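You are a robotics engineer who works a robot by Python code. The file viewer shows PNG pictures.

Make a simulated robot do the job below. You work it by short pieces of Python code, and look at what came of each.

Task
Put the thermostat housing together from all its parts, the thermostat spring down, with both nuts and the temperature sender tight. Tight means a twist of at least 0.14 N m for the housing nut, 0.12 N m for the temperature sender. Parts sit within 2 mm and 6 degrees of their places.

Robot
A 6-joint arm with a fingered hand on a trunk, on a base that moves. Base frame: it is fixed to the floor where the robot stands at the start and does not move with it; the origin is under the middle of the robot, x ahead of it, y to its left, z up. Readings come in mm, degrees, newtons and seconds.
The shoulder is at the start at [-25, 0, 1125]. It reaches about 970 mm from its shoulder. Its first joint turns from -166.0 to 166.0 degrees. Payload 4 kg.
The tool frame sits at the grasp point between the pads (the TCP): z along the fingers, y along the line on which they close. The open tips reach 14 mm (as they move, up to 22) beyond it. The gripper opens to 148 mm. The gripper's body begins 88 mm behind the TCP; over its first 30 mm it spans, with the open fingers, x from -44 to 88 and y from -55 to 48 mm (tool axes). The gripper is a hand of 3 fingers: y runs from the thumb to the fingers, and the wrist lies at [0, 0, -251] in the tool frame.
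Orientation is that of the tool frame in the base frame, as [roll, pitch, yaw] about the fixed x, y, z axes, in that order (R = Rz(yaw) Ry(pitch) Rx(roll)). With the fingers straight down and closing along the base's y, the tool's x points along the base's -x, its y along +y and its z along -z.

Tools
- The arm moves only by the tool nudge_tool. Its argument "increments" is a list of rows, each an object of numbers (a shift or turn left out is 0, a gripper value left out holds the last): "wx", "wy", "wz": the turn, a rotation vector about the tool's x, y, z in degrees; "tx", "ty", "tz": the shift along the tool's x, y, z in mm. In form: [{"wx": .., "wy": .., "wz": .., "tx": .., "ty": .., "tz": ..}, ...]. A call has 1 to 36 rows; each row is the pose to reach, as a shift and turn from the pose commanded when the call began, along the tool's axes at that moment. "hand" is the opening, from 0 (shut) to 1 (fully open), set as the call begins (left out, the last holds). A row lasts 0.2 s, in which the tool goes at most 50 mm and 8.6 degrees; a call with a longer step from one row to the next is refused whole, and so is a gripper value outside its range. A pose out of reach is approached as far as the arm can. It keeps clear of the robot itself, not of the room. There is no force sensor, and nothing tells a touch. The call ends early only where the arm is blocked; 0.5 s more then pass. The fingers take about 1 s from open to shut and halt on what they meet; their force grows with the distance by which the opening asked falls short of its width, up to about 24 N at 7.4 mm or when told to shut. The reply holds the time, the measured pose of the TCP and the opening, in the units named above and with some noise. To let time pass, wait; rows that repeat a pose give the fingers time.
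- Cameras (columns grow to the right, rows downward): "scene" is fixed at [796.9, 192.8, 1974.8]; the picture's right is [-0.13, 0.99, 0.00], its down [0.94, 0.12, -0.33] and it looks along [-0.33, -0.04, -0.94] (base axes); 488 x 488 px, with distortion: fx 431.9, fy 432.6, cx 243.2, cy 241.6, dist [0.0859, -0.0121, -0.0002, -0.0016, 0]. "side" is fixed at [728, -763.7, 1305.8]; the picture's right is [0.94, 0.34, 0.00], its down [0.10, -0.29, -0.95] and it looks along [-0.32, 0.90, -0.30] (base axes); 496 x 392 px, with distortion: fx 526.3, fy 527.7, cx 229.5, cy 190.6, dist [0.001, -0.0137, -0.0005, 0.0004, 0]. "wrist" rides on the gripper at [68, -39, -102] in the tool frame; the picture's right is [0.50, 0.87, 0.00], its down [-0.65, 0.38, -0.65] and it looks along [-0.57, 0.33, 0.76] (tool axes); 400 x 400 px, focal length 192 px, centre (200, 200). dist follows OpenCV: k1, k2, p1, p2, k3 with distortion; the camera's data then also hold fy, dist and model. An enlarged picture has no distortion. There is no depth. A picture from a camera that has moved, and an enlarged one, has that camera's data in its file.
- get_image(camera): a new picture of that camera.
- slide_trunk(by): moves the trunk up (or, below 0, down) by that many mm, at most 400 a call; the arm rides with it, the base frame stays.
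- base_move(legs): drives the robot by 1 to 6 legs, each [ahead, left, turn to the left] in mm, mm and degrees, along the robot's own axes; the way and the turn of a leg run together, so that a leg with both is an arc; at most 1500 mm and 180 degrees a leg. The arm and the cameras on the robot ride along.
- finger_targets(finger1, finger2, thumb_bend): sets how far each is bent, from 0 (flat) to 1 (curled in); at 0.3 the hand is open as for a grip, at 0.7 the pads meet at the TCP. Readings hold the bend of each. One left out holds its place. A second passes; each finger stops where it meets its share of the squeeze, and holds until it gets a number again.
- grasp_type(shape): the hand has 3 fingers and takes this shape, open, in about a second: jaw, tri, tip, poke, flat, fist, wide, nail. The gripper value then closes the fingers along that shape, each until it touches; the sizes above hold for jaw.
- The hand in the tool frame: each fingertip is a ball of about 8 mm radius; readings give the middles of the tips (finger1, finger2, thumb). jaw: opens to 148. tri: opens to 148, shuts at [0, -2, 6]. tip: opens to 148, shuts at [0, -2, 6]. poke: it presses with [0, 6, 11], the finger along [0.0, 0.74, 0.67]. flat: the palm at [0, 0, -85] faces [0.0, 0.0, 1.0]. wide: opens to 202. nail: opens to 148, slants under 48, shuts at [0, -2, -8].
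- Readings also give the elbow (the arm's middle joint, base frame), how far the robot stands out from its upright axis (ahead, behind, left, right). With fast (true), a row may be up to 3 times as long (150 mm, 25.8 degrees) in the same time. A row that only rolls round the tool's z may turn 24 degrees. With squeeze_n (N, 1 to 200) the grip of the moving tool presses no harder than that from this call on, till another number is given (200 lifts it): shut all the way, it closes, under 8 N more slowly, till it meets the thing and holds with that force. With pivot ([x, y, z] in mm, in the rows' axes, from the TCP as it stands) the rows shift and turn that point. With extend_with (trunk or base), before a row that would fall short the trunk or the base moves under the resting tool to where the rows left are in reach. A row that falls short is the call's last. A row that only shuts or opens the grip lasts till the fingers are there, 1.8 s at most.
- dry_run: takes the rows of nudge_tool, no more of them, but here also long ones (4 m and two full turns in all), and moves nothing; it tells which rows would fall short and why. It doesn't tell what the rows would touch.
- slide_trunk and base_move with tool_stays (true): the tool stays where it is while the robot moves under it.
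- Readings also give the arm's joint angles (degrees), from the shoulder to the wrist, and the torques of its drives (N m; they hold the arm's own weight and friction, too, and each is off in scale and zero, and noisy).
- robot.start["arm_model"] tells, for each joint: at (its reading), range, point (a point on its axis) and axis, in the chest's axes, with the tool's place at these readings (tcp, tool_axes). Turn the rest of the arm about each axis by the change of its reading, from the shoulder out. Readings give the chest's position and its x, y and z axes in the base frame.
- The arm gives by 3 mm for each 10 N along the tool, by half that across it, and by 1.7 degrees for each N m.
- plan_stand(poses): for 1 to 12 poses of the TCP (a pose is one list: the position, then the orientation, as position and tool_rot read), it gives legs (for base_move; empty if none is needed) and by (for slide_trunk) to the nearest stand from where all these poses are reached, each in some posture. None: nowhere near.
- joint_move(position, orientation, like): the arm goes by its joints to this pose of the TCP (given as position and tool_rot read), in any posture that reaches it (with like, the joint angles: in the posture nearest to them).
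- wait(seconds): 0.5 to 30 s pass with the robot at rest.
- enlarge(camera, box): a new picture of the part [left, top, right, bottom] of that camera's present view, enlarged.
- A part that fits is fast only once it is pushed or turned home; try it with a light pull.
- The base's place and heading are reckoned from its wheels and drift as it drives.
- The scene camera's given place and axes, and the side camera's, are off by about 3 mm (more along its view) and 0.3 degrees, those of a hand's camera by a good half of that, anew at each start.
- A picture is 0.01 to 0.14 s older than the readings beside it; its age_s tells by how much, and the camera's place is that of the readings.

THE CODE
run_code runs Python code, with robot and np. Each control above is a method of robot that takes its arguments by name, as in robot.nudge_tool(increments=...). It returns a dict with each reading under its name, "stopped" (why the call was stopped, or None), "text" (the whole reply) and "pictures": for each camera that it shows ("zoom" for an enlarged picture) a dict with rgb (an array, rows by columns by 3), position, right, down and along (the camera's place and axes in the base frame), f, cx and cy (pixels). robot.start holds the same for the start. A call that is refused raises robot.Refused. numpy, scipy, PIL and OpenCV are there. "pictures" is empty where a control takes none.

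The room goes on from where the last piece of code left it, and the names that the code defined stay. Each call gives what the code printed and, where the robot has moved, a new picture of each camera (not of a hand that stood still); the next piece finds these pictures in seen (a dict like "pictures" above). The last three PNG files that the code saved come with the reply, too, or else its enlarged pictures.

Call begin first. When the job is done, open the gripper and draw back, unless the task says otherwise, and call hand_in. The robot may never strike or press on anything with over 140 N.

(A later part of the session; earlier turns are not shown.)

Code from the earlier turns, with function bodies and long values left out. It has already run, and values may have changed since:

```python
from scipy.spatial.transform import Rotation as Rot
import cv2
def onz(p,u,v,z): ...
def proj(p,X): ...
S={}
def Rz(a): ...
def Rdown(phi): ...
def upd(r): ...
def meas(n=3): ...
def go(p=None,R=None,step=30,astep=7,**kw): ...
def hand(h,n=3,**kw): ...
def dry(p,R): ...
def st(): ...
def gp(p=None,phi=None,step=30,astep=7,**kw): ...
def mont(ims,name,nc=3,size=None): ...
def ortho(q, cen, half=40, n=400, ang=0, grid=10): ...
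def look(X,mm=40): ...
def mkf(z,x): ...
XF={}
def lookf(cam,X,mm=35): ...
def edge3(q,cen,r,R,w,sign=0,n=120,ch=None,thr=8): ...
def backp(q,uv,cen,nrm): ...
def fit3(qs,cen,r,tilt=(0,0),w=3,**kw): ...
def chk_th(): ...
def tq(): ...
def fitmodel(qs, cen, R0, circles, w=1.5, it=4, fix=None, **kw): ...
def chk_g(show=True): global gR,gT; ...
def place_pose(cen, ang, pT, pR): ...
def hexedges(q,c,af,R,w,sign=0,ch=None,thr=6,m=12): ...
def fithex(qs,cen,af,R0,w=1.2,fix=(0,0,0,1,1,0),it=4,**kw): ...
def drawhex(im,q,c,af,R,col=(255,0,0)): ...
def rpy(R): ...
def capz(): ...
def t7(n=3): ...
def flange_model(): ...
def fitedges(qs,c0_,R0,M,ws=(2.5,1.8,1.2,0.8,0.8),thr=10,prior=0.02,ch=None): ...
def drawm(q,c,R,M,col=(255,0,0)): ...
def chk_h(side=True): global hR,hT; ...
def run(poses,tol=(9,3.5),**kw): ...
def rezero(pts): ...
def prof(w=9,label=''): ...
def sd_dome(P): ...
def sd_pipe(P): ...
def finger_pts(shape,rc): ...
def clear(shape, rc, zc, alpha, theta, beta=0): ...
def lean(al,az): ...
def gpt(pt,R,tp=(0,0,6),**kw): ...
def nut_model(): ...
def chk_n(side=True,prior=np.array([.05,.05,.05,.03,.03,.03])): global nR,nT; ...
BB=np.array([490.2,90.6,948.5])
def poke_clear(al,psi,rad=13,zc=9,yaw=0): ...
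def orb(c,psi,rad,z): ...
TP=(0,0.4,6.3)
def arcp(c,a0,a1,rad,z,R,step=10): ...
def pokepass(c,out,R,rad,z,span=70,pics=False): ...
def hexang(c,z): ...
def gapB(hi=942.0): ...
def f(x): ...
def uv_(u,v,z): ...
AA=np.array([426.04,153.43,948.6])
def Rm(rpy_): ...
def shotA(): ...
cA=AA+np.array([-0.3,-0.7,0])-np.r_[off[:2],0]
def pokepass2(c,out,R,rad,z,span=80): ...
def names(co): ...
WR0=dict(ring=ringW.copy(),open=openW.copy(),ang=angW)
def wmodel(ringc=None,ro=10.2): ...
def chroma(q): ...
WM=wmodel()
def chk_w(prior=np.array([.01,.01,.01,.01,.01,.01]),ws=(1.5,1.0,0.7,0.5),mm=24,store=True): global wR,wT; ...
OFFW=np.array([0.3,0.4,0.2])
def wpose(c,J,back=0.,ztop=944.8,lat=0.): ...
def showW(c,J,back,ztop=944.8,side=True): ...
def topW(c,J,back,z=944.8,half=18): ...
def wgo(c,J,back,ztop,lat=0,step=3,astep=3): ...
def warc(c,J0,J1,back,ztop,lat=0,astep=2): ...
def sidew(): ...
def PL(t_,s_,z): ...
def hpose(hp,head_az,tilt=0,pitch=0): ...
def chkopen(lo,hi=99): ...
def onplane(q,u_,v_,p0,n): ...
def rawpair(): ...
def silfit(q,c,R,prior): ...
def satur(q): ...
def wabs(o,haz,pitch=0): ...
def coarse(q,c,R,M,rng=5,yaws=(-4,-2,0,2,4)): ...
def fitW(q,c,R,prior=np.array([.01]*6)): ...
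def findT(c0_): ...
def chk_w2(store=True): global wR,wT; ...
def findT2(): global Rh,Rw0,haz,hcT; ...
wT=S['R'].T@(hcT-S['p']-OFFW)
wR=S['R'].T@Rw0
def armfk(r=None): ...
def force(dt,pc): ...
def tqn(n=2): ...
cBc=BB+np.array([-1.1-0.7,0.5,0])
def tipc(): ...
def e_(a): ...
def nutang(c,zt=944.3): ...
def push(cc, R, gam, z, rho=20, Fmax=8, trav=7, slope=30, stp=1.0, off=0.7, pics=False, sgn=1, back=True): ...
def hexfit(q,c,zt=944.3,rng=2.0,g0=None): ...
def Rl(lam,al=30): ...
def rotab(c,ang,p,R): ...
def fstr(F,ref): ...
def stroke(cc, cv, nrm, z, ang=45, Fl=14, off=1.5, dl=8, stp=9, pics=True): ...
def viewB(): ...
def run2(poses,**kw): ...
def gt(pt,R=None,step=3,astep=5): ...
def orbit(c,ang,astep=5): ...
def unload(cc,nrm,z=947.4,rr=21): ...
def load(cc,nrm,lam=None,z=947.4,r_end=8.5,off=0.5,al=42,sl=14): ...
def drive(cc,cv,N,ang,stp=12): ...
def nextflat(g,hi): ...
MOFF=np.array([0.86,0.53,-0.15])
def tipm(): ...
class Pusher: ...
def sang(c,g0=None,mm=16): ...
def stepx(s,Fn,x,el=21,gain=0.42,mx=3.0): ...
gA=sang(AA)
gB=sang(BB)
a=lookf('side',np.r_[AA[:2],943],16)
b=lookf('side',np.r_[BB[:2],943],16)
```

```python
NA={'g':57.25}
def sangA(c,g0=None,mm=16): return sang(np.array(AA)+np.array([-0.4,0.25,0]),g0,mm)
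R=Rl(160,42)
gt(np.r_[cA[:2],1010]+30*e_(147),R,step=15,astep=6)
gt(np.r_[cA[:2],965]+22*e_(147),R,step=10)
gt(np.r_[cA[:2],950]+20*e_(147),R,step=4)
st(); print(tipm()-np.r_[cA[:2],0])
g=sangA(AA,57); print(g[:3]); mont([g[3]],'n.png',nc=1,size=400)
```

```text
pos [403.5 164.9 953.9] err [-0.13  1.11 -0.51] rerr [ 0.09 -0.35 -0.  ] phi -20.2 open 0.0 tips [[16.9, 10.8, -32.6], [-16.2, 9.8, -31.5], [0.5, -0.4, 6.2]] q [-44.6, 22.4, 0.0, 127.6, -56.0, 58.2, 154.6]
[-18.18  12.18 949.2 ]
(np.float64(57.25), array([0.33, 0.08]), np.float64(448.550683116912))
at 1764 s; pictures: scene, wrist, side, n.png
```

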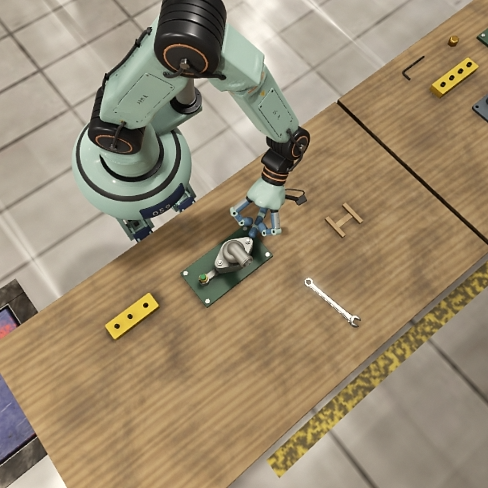

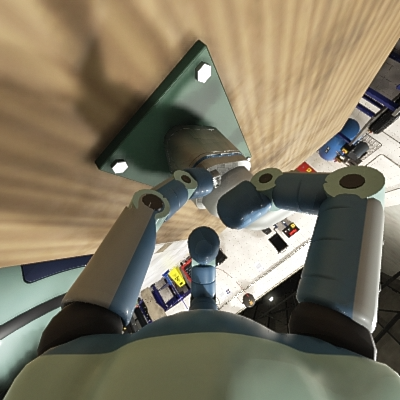

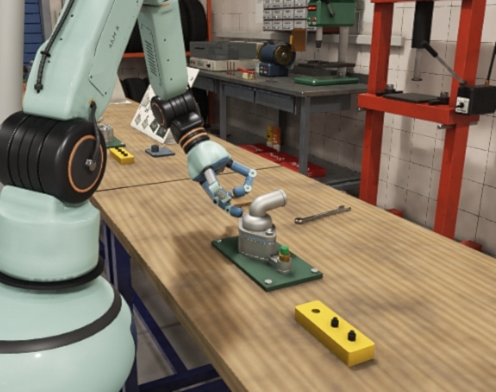

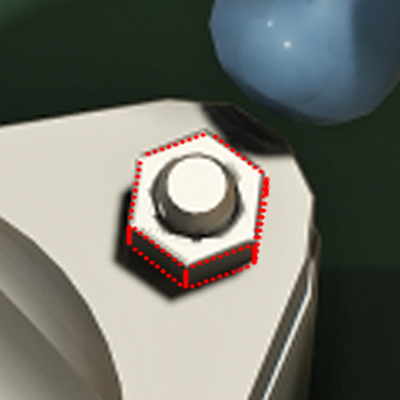

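```python
def tipview(c):
    q=lookf('scene',np.r_[c[:2],946],30); im=q['rgb'].copy()
    tm=S['pm']+S['Rm']@np.array(S['r']['fingertips'][2])
    for P,rad,col in ((tm,8,(255,0,0)),(np.r_[c[:2],948.6],3,(0,255,0))):
        u,v=proj(q,P); d=(P-q['position'])@q['along']; cv2.circle(im,(int(u*16),int(v*16)),int(rad*q['f']/d*16),col,1,cv2.LINE_AA,4)
    return im
mont([tipview(AA)],'n.png',nc=1,size=800)
```

```text
at 1764 s; pictures: n.png
```

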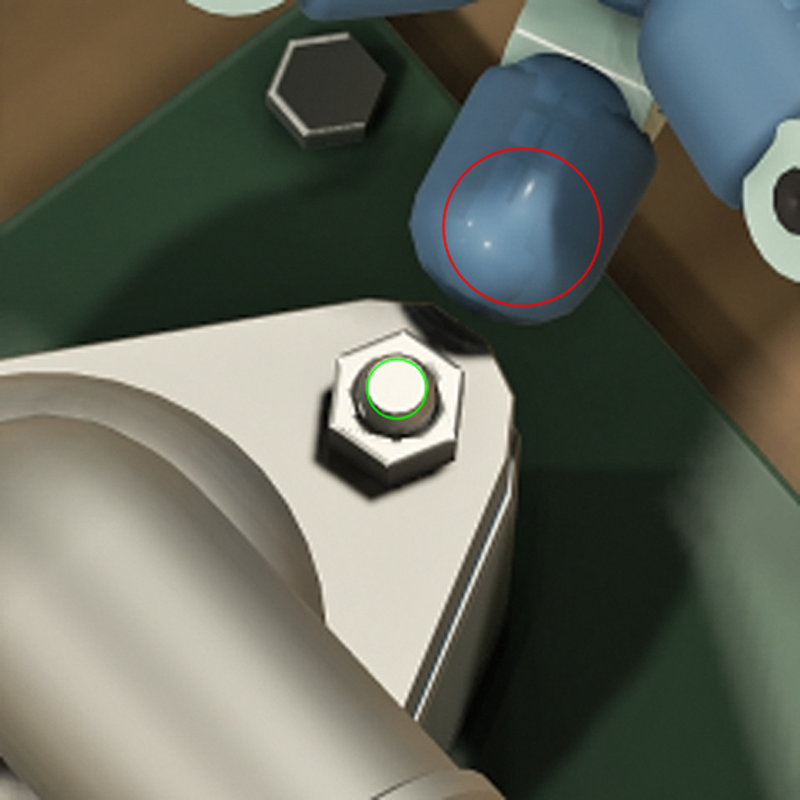

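```python
cA2=np.array([425.6,153.2,948.6]); AV=np.array(AA)+np.array([-0.1,0.35,0])
t0=tqn(3)
load(cA2,147.25,lam=160)
F,res=force(tqn(2)-t0,np.r_[AA[:2],945]+6.5*e_(147)); print(fstr(F,147+180),tipm()+MOFF-np.r_[AA[:2],0])
g=sang(AV,NA['g']); print(g[:3]); NA['g']=g[0]
done,ok,ims=drive(cA2,AV,NA,66,stp=11)
nr=147.25-done
unload(cA2,nr); g=sang(AV,NA['g']); print(g[:3]); NA['g']=g[0]
mont(ims+[g[3]],'n.png',nc=4,size=244); st()
```

```text
F 11.3 Fh 10.4 az-ref 11 el 24 [-11.04   9.25 947.63]
(np.float64(57.25), array([-0.25, -0.09]), np.float64(381.0505841318449))
  hand 11 nut -0.0 (57.3) 388 [-2.7  2.8  2.4]
  hand 22 nut 1.7 (55.6) 322 [-2.   4.6  1.1]
  hand 33 nut 5.6 (51.6) 238 [-0.6  3.5  2. ]
  lagging
(np.float64(53.64999999999999), array([-0.33, -0.25]), np.float64(306.0700142760055))
pos [415.5 177.3 953.8] err [1.24 1.35 0.49] rerr [ 0.02  0.14 -0.  ] phi -52.9 open 0.0 tips [[16.9, 10.8, -32.6], [-16.2, 9.8, -31.5], [0.5, -0.4, 6.2]] q [-36.6, 30.6, 0.0, 108.5, -34.8, 71.8, 157.3]
at 1774 s; pictures: scene, wrist, side, n.png
```

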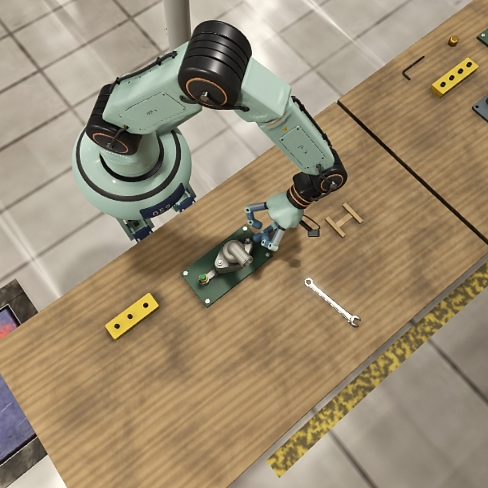

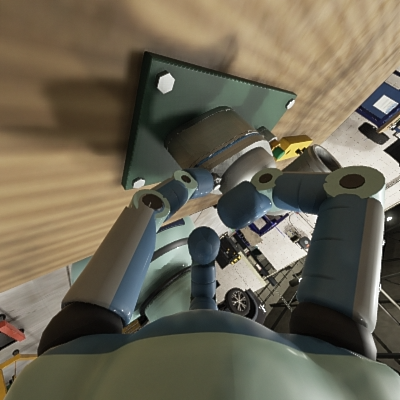

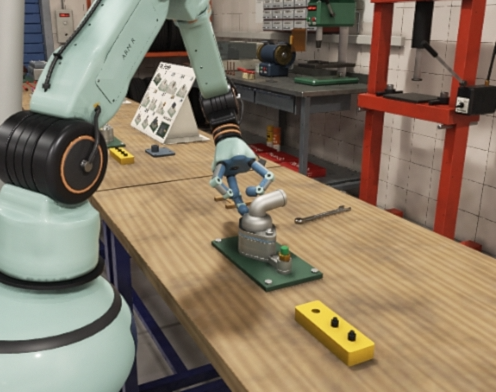

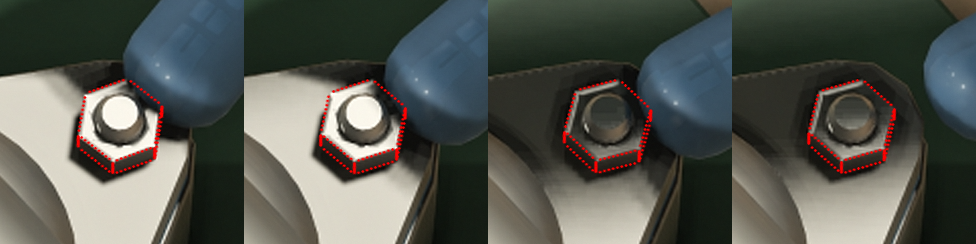

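```python
nr=nextflat(NA['g'],160); print(nr)
gt(np.r_[cA2[:2],951]+23*e_(130),Rl(135,42),step=4)
gt(np.r_[cA2[:2],950]+21*e_(nr),Rl(nr,42),step=4)
t0=tqn(3)
load(cA2,nr,r_end=7.5,off=0.5,z=947.2)
F,res=force(tqn(2)-t0,np.r_[AA[:2],945]+6.5*e_(nr)); print(fstr(F,nr+180),tipm()+MOFF-np.r_[AA[:2],0])
g=sang(AV,NA['g']); print(g[:3]); NA['g']=g[0]
done,ok,ims=drive(cA2,AV,NA,44,stp=11)
unload(cA2,nr-done); g=sang(AV,NA['g']); print(g[:3]); NA['g']=g[0]
mont(ims+[g[3]],'n.png',nc=4,size=244); st()
```

```text
143.64999999999998
F 14.3 Fh 12.9 az-ref 2 el 26 [ -9.81   8.14 947.58]
(np.float64(51.89999999999999), array([-0.25, -0.09]), np.float64(330.47149363132763))
  hand 11 nut 4.7 (47.2) 292 [-1.4  3.6  2.3]
  hand 22 nut 7.9 (44.0) 194 [-3.2  5.7  2.8]
  hand 33 nut 10.9 (41.0) 194 [-2.2  4.7  2.7]
  hand 44 nut 9.3 (42.6) 340 [1.  6.4 1.8]
  lagging
(np.float64(42.59999999999998), array([-0.42, -0.25]), np.float64(452.4491021674571))
pos [421.4 179.  953.6] err [0.08 0.65 0.29] rerr [ 0.13 -0.18  0.05] phi -80.5 open 0.0 tips [[16.9, 10.8, -32.6], [-16.2, 9.8, -31.5], [0.1, 0.0, 5.2]] q [-28.6, 35.4, 0.0, 97.1, -20.8, 80.8, 165.2]
at 1786 s; pictures: scene, wrist, side, n.png
```

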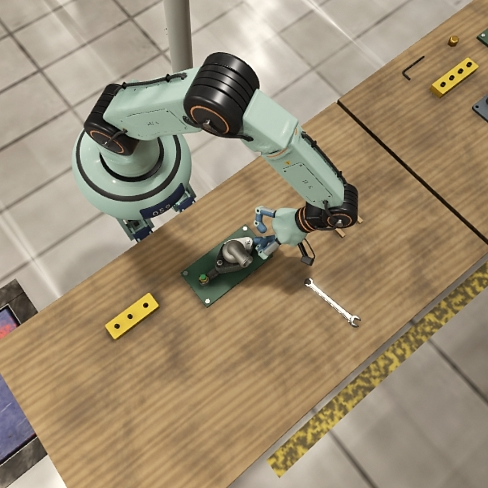

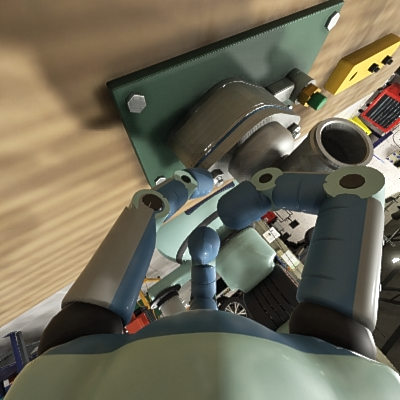

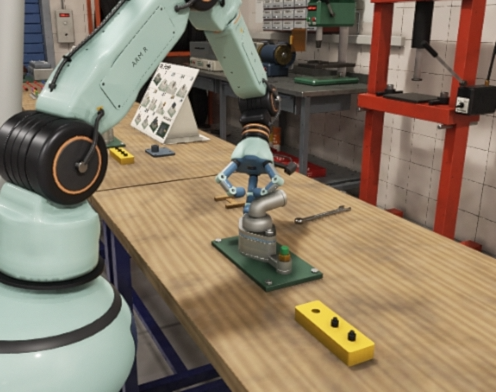

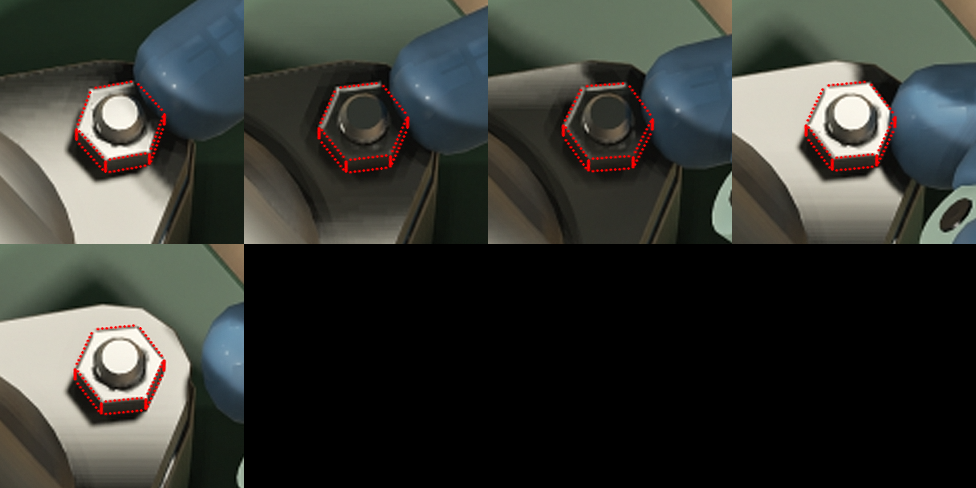

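```python
gt(tipc()+15*e_(100)+[0,0,30],step=8)
gt(tipc()+25*e_(100)+[0,0,70],step=15)
go([430,230,1075],Rdown(-60),step=20,astep=6); S['phi']=-60
upd(robot.grasp_type(shape='nail'))
hand(0.2,n=5,squeeze_n=5)
hc=np.array([591.6,438.5,884.]); haz=53.5
gp(np.r_[(hc-71*e_(haz))[:2],960],phi=haz-90,step=25,astep=6)
st()
Rw0=Rz(haz+15)
c,R,im=findT(hc)
mont([im],'n.png',nc=1,size=500)
```

```text
pos [550.5 381.7 960.1] err [1.13 0.27 0.1 ] rerr [-0.04  0.28 -0.  ] phi -36.5 open 30.8 tips [[19.1, 11.0, -8.2], [-18.7, 12.3, -7.4], [0.2, -23.1, -8.0]] q [-16.0, 42.2, 0.0, 68.5, -2.2, 62.1, 97.8]
[586.85 439.5  892.06] [-2.95  1.88 77.64] 0.03 [5]
at 1797 s; pictures: scene, wrist, side, n.png
```

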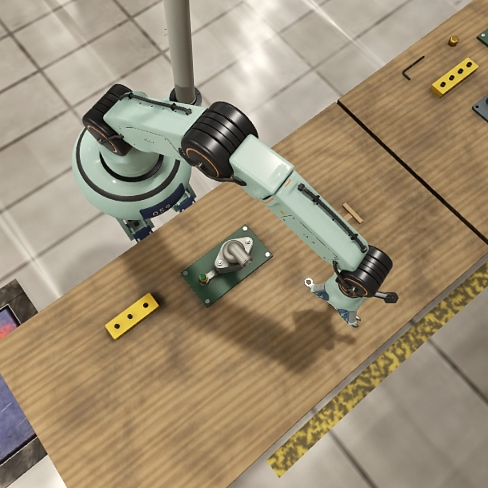

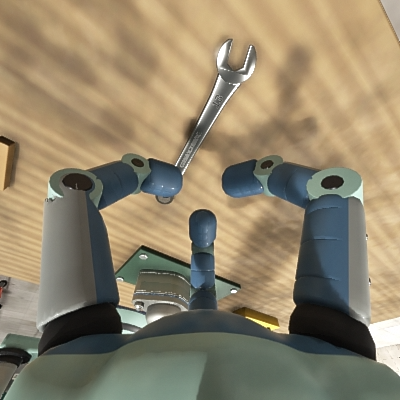

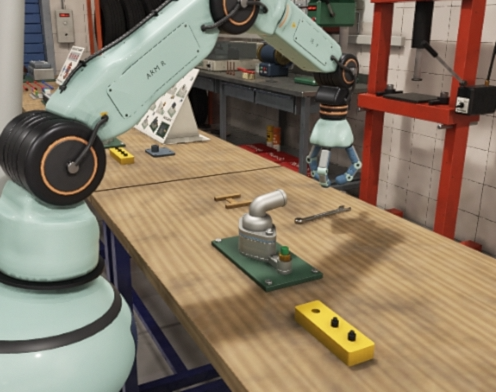

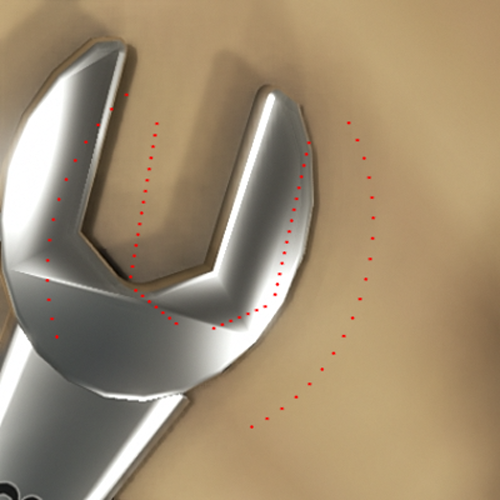

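```python
q=look(hc,24); k=q['rgb'].shape[0]/500
c0_=onz(q,160*k,228*k,884.5); print(c0_)
c,R,im=findT(c0_)
print(WM[0].round(1).tolist())
q=look(c-75*e_(haz),100)
mont([im,ortho(q,np.r_[(c-75*e_(haz))[:2],883.5],100,600,haz-90,10)],'n.png',nc=2,size=600)
```

```text
[583.58 441.51 884.5 ]
[583.25 442.14 883.77] [-0.51  2.57 70.15] 0.08 [77]
[[10.9, 9.8, 0.0], [9.8, 10.9, 0.0], [8.6, 11.9, 0.0], [7.3, 12.7, 0.0], [6.0, 13.4, 0.0], [4.5, 13.9, 0.0], [3.0, 14.3, 0.0], [1.5, 14.6, 0.0], [0.0, 14.6, 0.0], [-1.5, 14.6, 0.0], [-3.0, 14.3, 0.0], [-4.5, 13.9, 0.0], [-6.0, 13.4, 0.0], [-7.3, 12.7, 0.0], [-12.7, -7.3, 0.0], [-11.9, -8.6, 0.0], [-10.9, -9.8, 0.0], [-9.8, -10.9, 0.0], [-8.6, -11.9, 0.0], [-7.3, -12.7, 0.0], [-6.0, -13.4, 0.0], [-4.5, -13.9, 0.0], [-3.0, -14.3, 0.0], [-1.5, -14.6, 0.0], [-0.0, -14.6, 0.0], [1.5, -14.6, 0.0], [3.0, -14.3, 0.0], [4.5, -13.9, 0.0], [6.0, -13.4, 0.0], [7.3, -12.7, 0.0], [8.6, -11.9, 0.0], [9.8, -10.9, 0.0], [10.9, -9.8, 0.0], [-2.0, 6.8, 0.0], [-1.2, 6.8, 0.0], [-0.4, 6.8, 0.0], [0.4, 6.8, 0.0], [1.2, 6.8, 0.0], [2.0, 6.8, 0.0], [2.8, 6.8, 0.0], [3.6, 6.8, 0.0], [4.4, 6.8, 0.0], [5.2, 6.8, 0.0], [6.0, 6.8, 0.0], [6.8, 6.8, 0.0], [7.6, 6.8, 0.0], [8.4, 6.8, 0.0], [9.2, 6.8, 0.0], [-3.0, 6.1, 0.0], [-3.3, 5.4, 0.0], [-3.7, 4.6, 0.0], [-4.1, 3.9, 0.0], [-4.4, 3.2, 0.0], [-4.8, 2.5, 0.0], [-5.2, 1.8, 0.0], [-2.0, -6.8, 0.0], [-1.2, -6.8, 0.0], [-0.4, -6.8, 0.0], [0.4, -6.8, 0.0], [1.2, -6.8, 0.0], [2.0, -6.8, 0.0], [2.8, -6.8, 0.0], [3.6, -6.8, 0.0], [4.4, -6.8, 0.0], [5.2, -6.8, 0.0], [6.0, -6.8, 0.0], [6.8, -6.8, 0.0], [7.6, -6.8, 0.0], [8.4, -6.8, 0.0], [9.2, -6.8, 0.0], [-3.0, -6.1, 0.0], [-3.3, -5.4, 0.0], [-3.7, -4.6, 0.0], [-4.1, -3.9, 0.0], [-4.4, -3.2, 0.0], [-4.8, -2.5, 0.0], [-5.2, -1.8, 0.0]]
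at 1797 s; pictures: n.png
```

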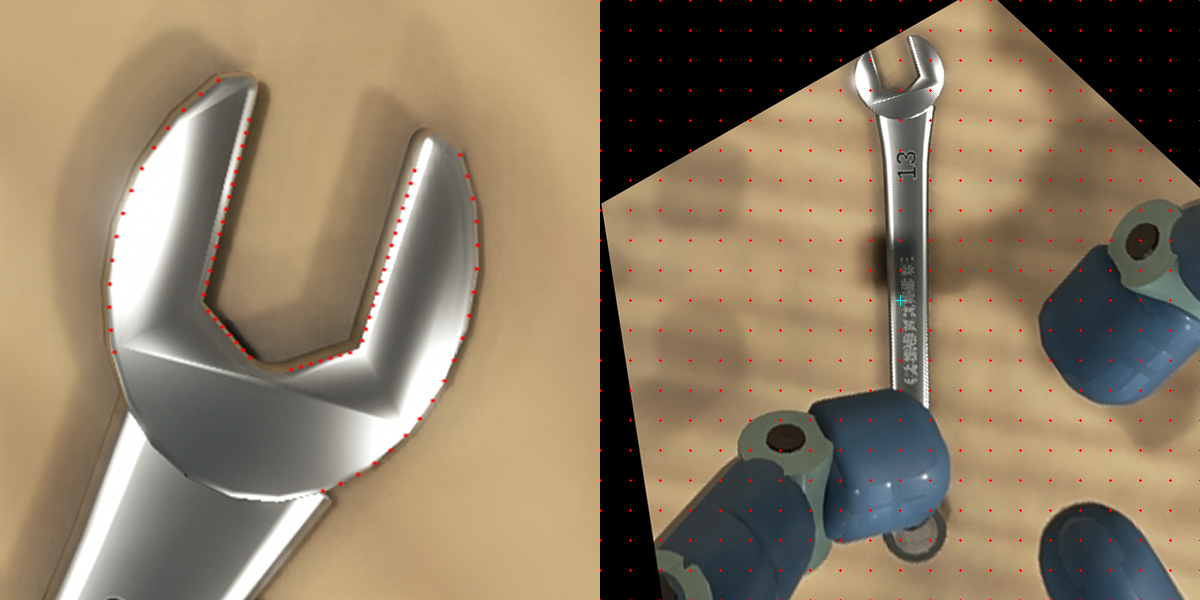

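```python
haz=55.3; cH=np.array([583.25,442.14,883.8]); hp=cH-71*e_(haz)
pT=hp+4.8*e_(haz-90)-OFFW
gp(np.r_[pT[:2],905],phi=haz-90,step=12)
gp(np.r_[pT[:2],886],step=5)
st(); Rw0=Rz(haz+15)
c,R,im=findT(cH)
pm,Rm_=meas(2); print('in tool',Rm_.T@(c-pm), 'handle',Rm_.T@(c-71*e_(rpy(R)[2]-15)-pm))
q=look(hp,45)
mont([im,q['rgb'],lookf('side',hp,60)['rgb']],'n.png',nc=3,size=500)
```

```text
pos [547.6 382.9 887.1] err [1.12 2.26 1.1 ] rerr [ 0.03 -0.14  0.2 ] phi -34.5 open 30.8 tips [[19.1, 11.0, -8.2], [-18.7, 12.3, -7.4], [0.2, -23.1, -8.0]] q [-16.2, 47.4, 0.0, 71.4, -2.8, 53.9, 96.5]
[583.85 442.47 883.83] [-0.03  0.05 69.34] 0.08 [76]
in tool [69.81 -3.76  3.19] handle [-1.17 -5.21  3.06]
at 1801 s; pictures: scene, wrist, side, n.png
```

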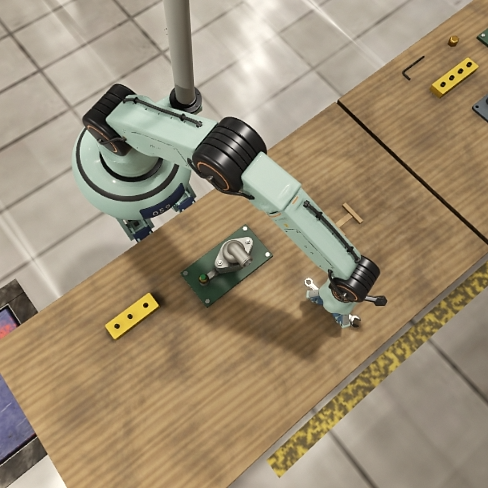

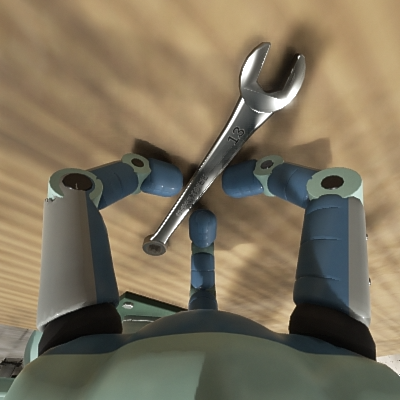

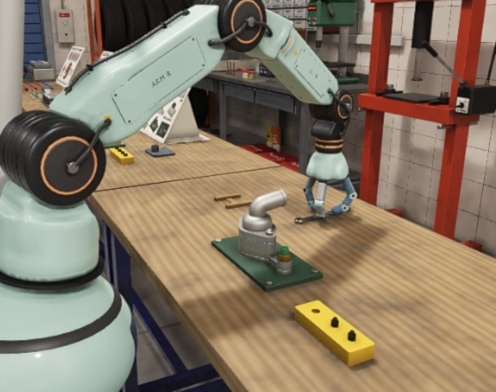

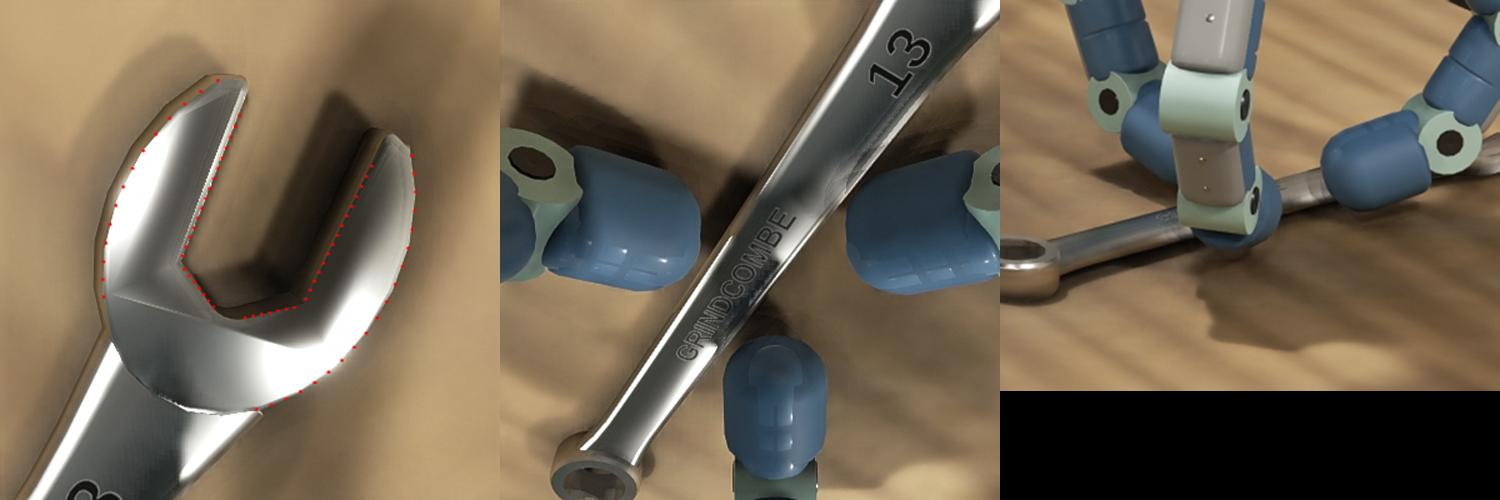

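```python
t0=tqn(2)
gp(np.r_[pT[:2],879.4],step=3)
F,res=force(tq()-t0,S['pm']); print(F); st()
hand(0,n=1,squeeze_n=5); st()
gp(np.r_[pT[:2],895.4],step=8); st()
wT=np.array([69.8,-3.8,-4.5]); wR=np.diag([1.,-1,-1])@Rz(15)
im=chk_w2()
mont([im,look(S['pm'],45)['rgb'],lookf('side',S['pm'],100)['rgb']],'n.png',nc=3,size=500)
```

```text
[ 0.19  0.26 -0.83]
pos [546.8 381.3 879.6] err [0.32 0.66 0.2 ] rerr [-0.06 -0.08  0.2 ] phi -34.5 open 30.8 tips [[19.1, 11.0, -8.2], [-18.7, 12.3, -7.4], [0.2, -23.1, -8.0]] q [-16.2, 48.0, 0.0, 71.4, -2.8, 53.3, 96.6]
pos [546.6 380.9 880.2] err [0.12 0.26 0.8 ] rerr [ 0.03 -0.14  0.2 ] phi -34.5 open 13.8 tips [[9.8, 6.7, -8.4], [-9.7, 6.1, -8.3], [-0.1, -19.6, -7.9]] q [-16.2, 47.9, 0.0, 71.4, -2.8, 53.3, 96.5]
pos [546.4 381.6 896.8] err [-0.08  0.96  1.4 ] rerr [ 0.03 -0.14  0.2 ] phi -34.5 open 8.3 tips [[6.9, 3.5, -7.8], [-6.6, 3.5, -8.7], [-0.3, -18.5, -7.2]] q [-16.2, 46.7, 0.0, 71.0, -2.7, 55.0, 96.5]
in hand [71.11 -8.69 -0.24] [-4.37 -0.25 17.12] 0.12 [77] open 8.3 [[6.9, 3.5, -7.8], [-6.6, 3.5, -8.7], [-0.3, -18.5, -7.2]] [0.74, 0.74, 0.58]
at 1804 s; pictures: scene, wrist, side, n.png
```

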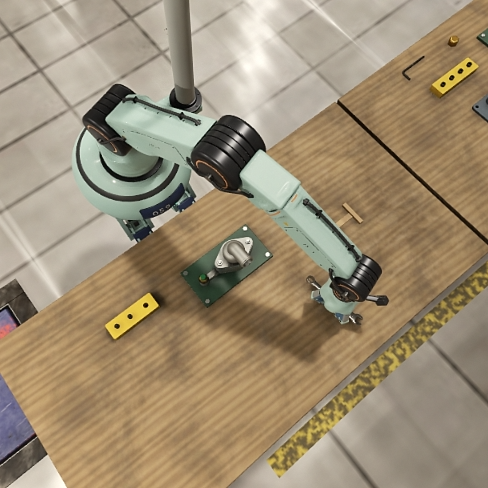

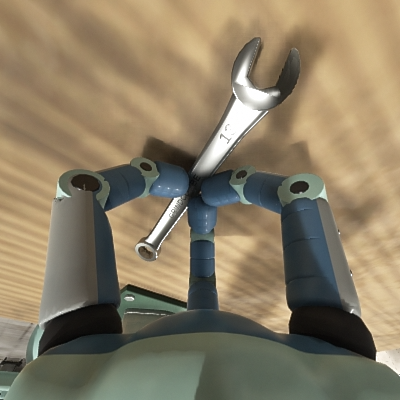

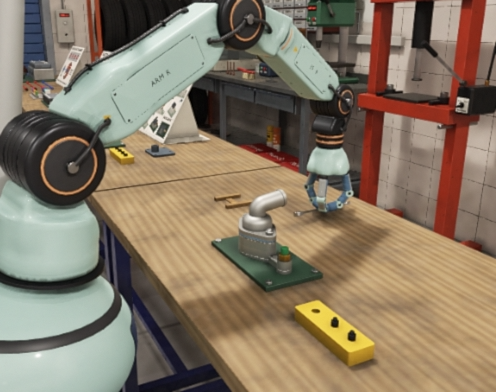

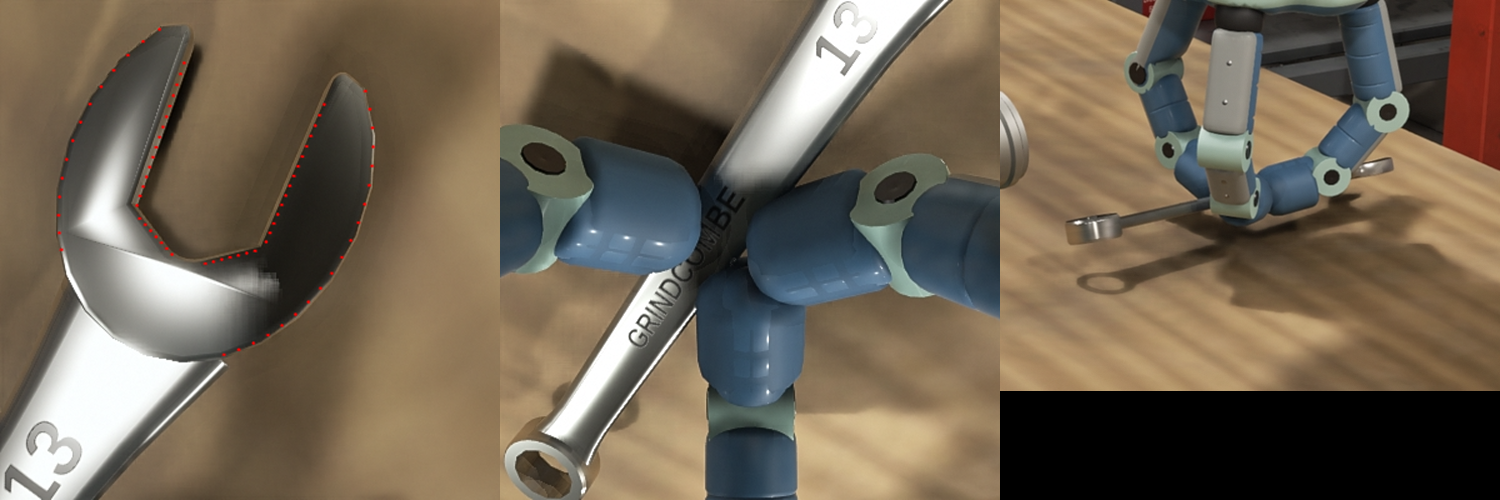

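```python
q=mkf(seen['scene'],XF['scene'])
q1=lookf('scene',np.array([590,100,880.]),330)
im=ortho(q1,np.array([590,100,879.]),300,750,90,50)
q2=lookf('scene',np.array([640,-70,900.]),130)
im2=ortho(q2,np.array([632,-85,900.2]),100,750,135,10)
mont([im,im2],'n.png',nc=2,size=750)
print(S['r']['opening'])
```

```text
8.3
at 1804 s; pictures: n.png
```

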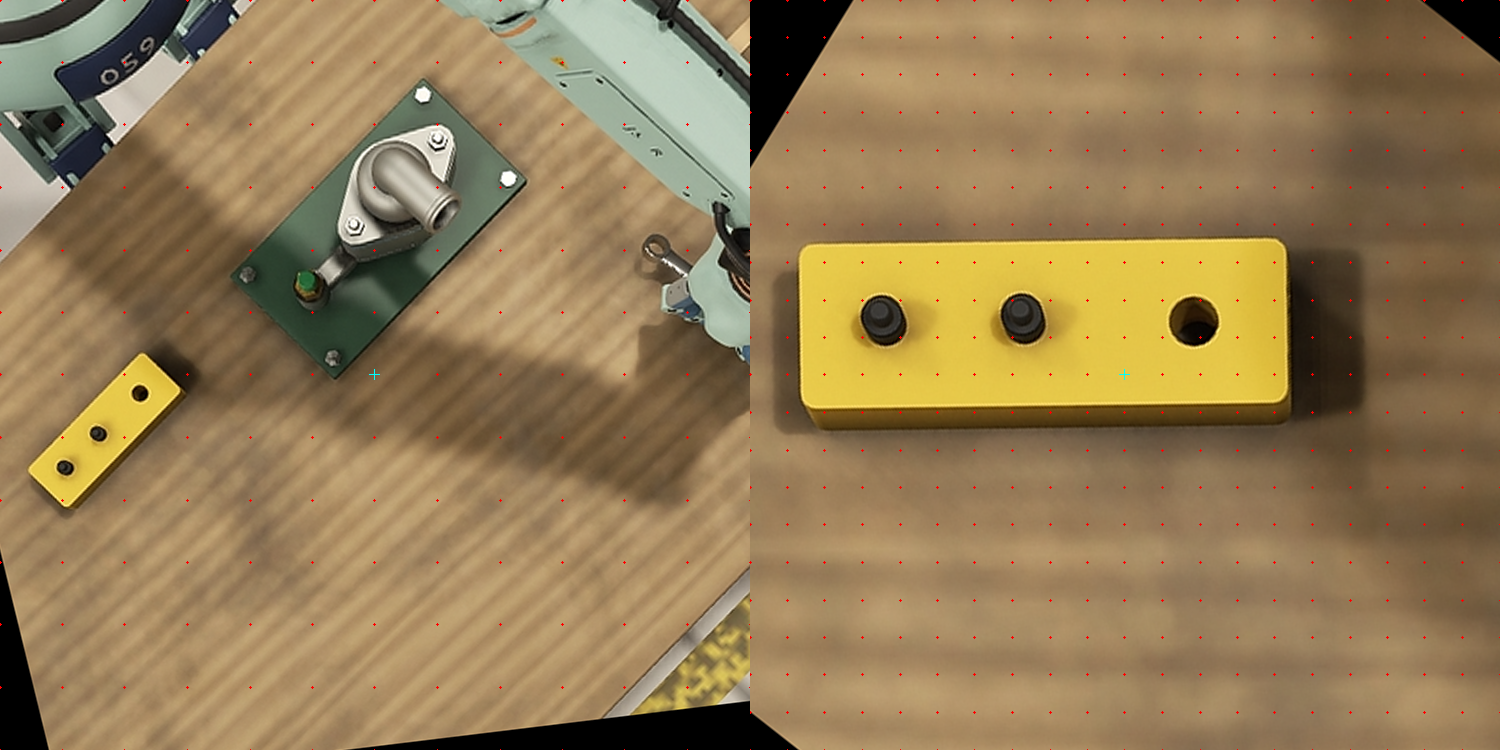

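```python
gp([660,260,896],phi=15,step=22,astep=6); print(S['r']['opening'],S['r']['fingertips']); chkopen(6.8)
gp([725,100,902],phi=90,step=22,astep=8); print(S['r']['opening'],S['r']['fingertips']); chkopen(6.8)
gp([700,-15,915],phi=135,step=22,astep=7); print(S['r']['opening'],S['r']['fingertips']); chkopen(6.8)
im=chk_w2(); mont([im],'n.png',nc=1,size=400)
```

```text
8.0 [[6.9, 3.5, -7.8], [-6.6, 3.5, -8.7], [-0.3, -18.5, -7.2]]
8.0 [[6.9, 3.5, -7.8], [-6.6, 3.5, -8.7], [-0.3, -18.5, -7.2]]
8.0 [[6.9, 3.5, -7.8], [-6.6, 3.5, -8.7], [-0.3, -18.5, -7.2]]
in hand [71.19 -8.27  1.69] [-20.53  10.67  11.98] 0.09 [76] open 8.0 [[6.9, 3.5, -7.8], [-6.6, 3.5, -8.7], [-0.3, -18.5, -7.2]] [0.74, 0.75, 0.58]
at 1811 s; pictures: scene, wrist, side, n.png
```

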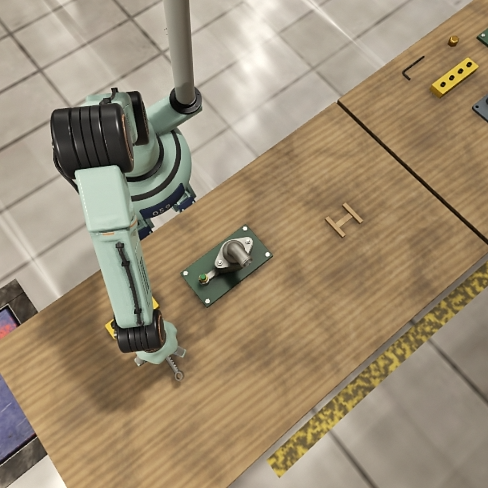

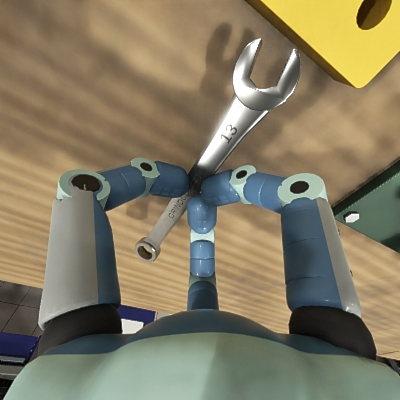

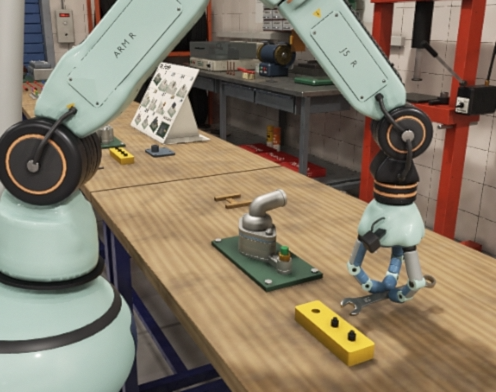

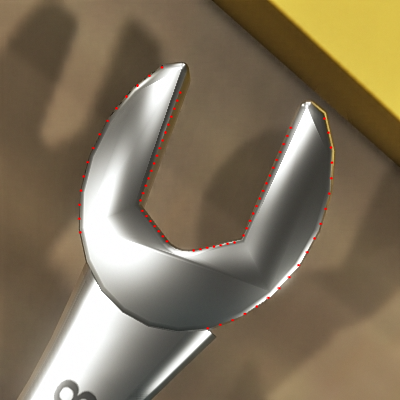

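```python
wT=np.array([71.11,-8.69,-0.24]); wR=np.diag([1.,-1,-1])@Rm([-2.5,-0.25,17.12])
p,R=wabs([632,-85,915],225,5); go(p,R,step=10,astep=3)
p,R=wabs([632,-85,907.3],225,7.6); go(p,R,step=4,astep=2); st()
a=lookf('side',S['pm'],110)['rgb']
hand(0.12,n=3); hand(0.25,n=3); st()
go(S['p']+[0,0,30],S['R'],step=8)
upd(robot.grasp_type(shape='jaw'))
hand(0.27,n=4)
Rw0=Rot.from_rotvec(np.radians(-7.6)*Rz(225+90)[:,0]).as_matrix()@Rz(240)
c,R,im=findT(np.array([632,-85,906.8])); st()
mont([a,im,lookf('side',np.array([680,-35,895.]),110)['rgb']],'n.png',nc=3,size=500)
```

```text
pos [679.4 -29.2 897.9] err [ 1.9   1.82 -0.37] rerr [ 0.29 -0.17  0.2 ] phi 133.4 open 8.0 tips [[6.9, 3.5, -7.8], [-6.6, 3.5, -8.7], [-0.3, -18.5, -7.2]] q [25.1, 29.3, 0.0, 107.8, -2.4, 40.8, -112.1]
pos [679.3 -29.3 898. ] err [ 1.8   1.72 -0.27] rerr [ 0.36 -0.24  0.2 ] phi 133.4 open 35.0 tips [[22.5, 12.8, -7.9], [-22.6, 13.2, -7.8], [-0.2, -26.9, -8.3]] q [25.1, 29.2, 0.0, 107.9, -2.3, 40.7, -112.2]
[633.57 -82.98 907.68] [   0.3    -8.29 -120.44] 0.1 [77]
pos [680.  -28.4 929.4] err [2.5  2.62 1.13] rerr [ 0.36 -0.24  0.2 ] phi 133.4 open 40.7 tips [[24.1, 13.5, 5.7], [-24.0, 14.1, 5.7], [-0.1, -28.7, 5.9]] q [25.3, 26.0, 0.0, 107.5, -2.1, 44.4, -112.6]
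at 1820 s; pictures: scene, wrist, side, n.png
```

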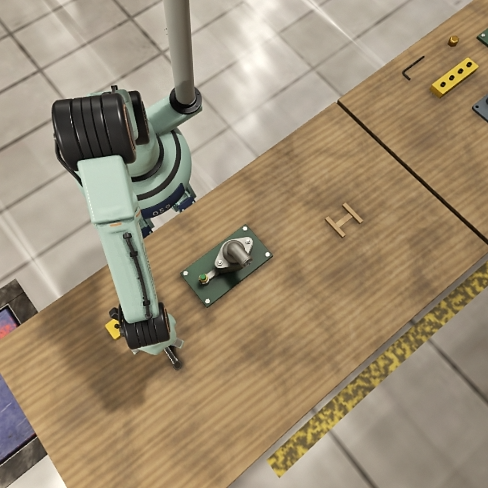

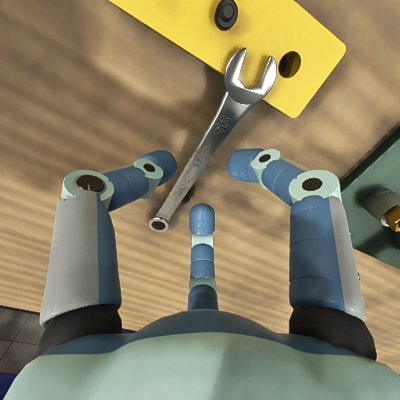

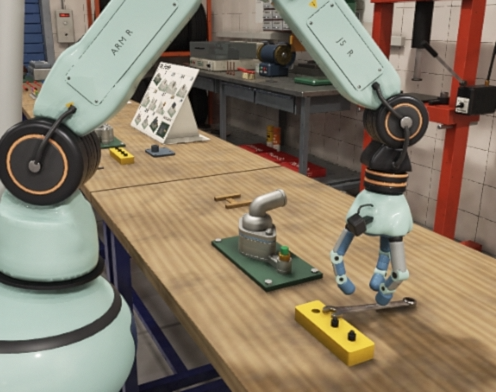

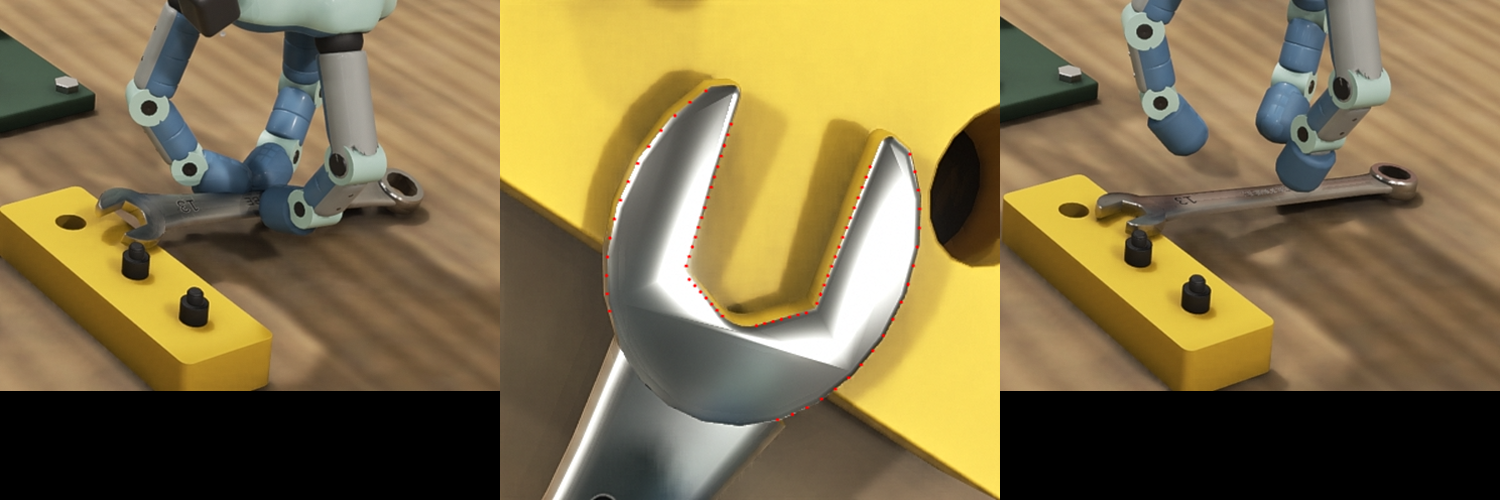

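```python
cT,RT=c.copy(),Rot.from_rotvec(np.radians(-7.8)*Rz(224.5+90)[:,0]).as_matrix()@Rz(239.5)
wT=np.array([70.5,-5.2,5.6]); wR=np.diag([1.,-1,-1])@Rz(15)
Rg=RT@wR.T; pg=cT-Rg@wT-np.array([1.9,2.0,0.6])
go(pg-12*Rg[:,2],Rg,step=6,astep=2)
go(pg,Rg,step=4); 
for it in range(2):
    q=look(cT,24); c,R,e,n=fitW(q,cT,RT); T_=q['aR'].T@(c-q['ap']); R_=q['aR'].T@R
    print(c,rpy(R),e,n,'| in tool',T_,rpy(np.diag([1,-1,-1])@R_))
    if it==0: go(S['p']+S['R']@(T_-wT),S['R'],step=3)
st()
mont([drawm(q,c,R,WM),look(S['pm'],45)['rgb'],lookf('side',S['pm'],70)['rgb']],'n.png',nc=3,size=500)
```

```text
[632.55 -82.89 905.75] [  -1.76   -8.72 -120.67] 0.1353958364665397 [77] | in tool [69.8  -4.46  6.84] [ 0.23 -1.17 14.59]
[632.8  -83.08 906.25] [  -2.45   -8.62 -120.48] 0.13641468407934895 [77] | in tool [71.08 -5.95  5.02] [-0.42 -1.06 14.76]
pos [679.6 -27.2 902.2] err [1.36 3.69 0.46] rerr [-0.  -0.   0.1] phi 134.6 open 40.6 tips [[24.1, 13.5, 5.7], [-24.0, 14.1, 5.7], [-0.1, -28.7, 5.9]] q [25.7, 30.1, 0.0, 105.5, -0.2, 44.6, -115.9]
at 1823 s; pictures: scene, wrist, side, n.png
```

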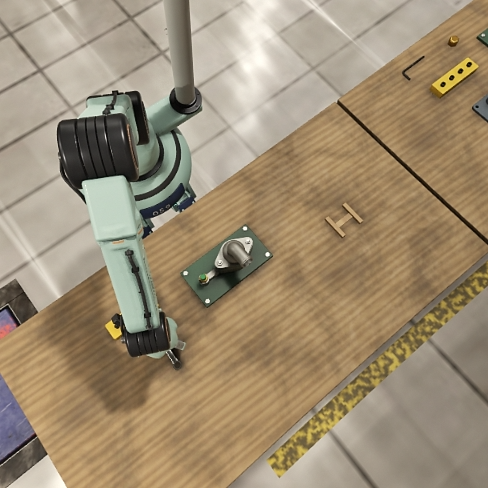

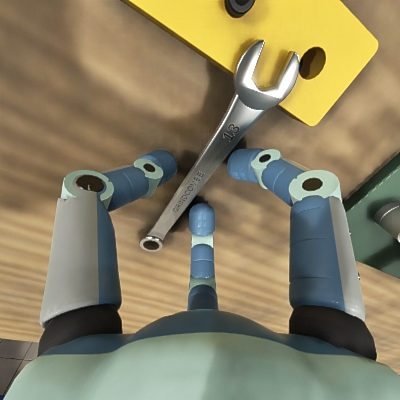

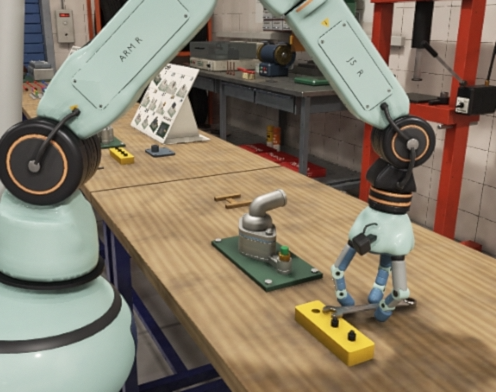

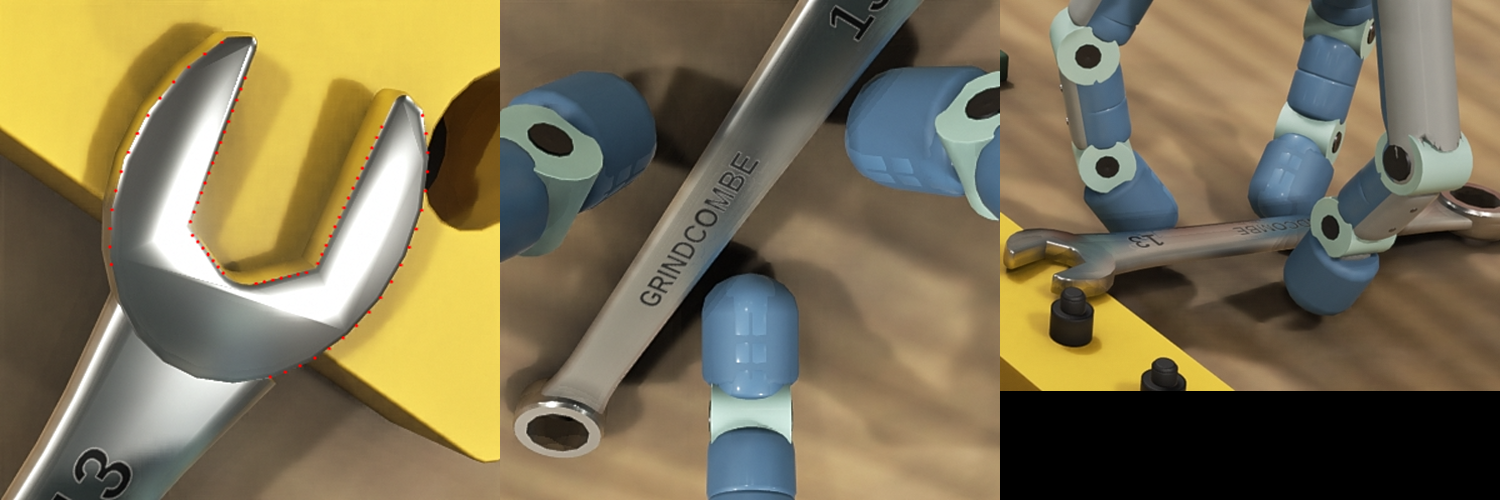

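```python
hand(0.17,n=2,squeeze_n=8); hand(0,n=1); hand(0,n=3); st()
wT=np.array([71.0,-5.5,5.3]); 
ims=[chk_w2(False)]
go(S['p']+[0,0,8],S['R'],step=3); st()
ims.append(chk_w2(False))
upd(robot.wait(seconds=5)); ims.append(chk_w2(False))
ims+=[look(S['pm'],45)['rgb'],lookf('side',S['pm'],100)['rgb']]
mont(ims,'n.png',nc=3,size=500)
```

```text
pos [681.  -28.9 902.2] err [2.76 1.99 0.46] rerr [-0.  -0.   0.1] phi 134.6 open 20.9 tips [[11.3, 6.1, 3.8], [-11.8, 6.5, 4.5], [-0.1, -17.7, 5.1]] q [25.7, 30.0, 0.0, 105.5, -0.2, 44.6, -115.9]
in hand [70.93 -5.82  5.31] [ 0.36 -1.23 14.85] 0.14 [77] open 20.9 [[11.3, 6.1, 3.8], [-11.8, 6.5, 4.5], [-0.1, -17.7, 5.1]] [0.68, 0.69, 0.64]
pos [680.2 -28.5 909.1] err [ 1.96  2.39 -0.64] rerr [-0.  -0.   0.1] phi 134.6 open 16.8 tips [[9.2, 6.5, 4.5], [-9.4, 7.3, 4.3], [-0.4, -15.3, 5.2]] q [25.9, 29.2, 0.0, 105.5, -0.1, 45.5, -116.1]
in hand [69.83 -0.99 10.13] [-24.93 -18.18  18.06] 0.05 [37] open 16.8 [[9.2, 6.5, 4.5], [-9.4, 7.3, 4.3], [-0.4, -15.3, 5.2]] [0.69, 0.7, 0.65]
in hand [70.86 -4.81 -1.15] [-47.42  11.22   9.73] 0.09 [41] open 16.3 [[8.6, 8.9, 4.0], [-8.7, 7.2, 3.5], [-0.4, -15.3, 5.2]] [0.7, 0.7, 0.65]
at 1832 s; pictures: scene, wrist, side, n.png
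```

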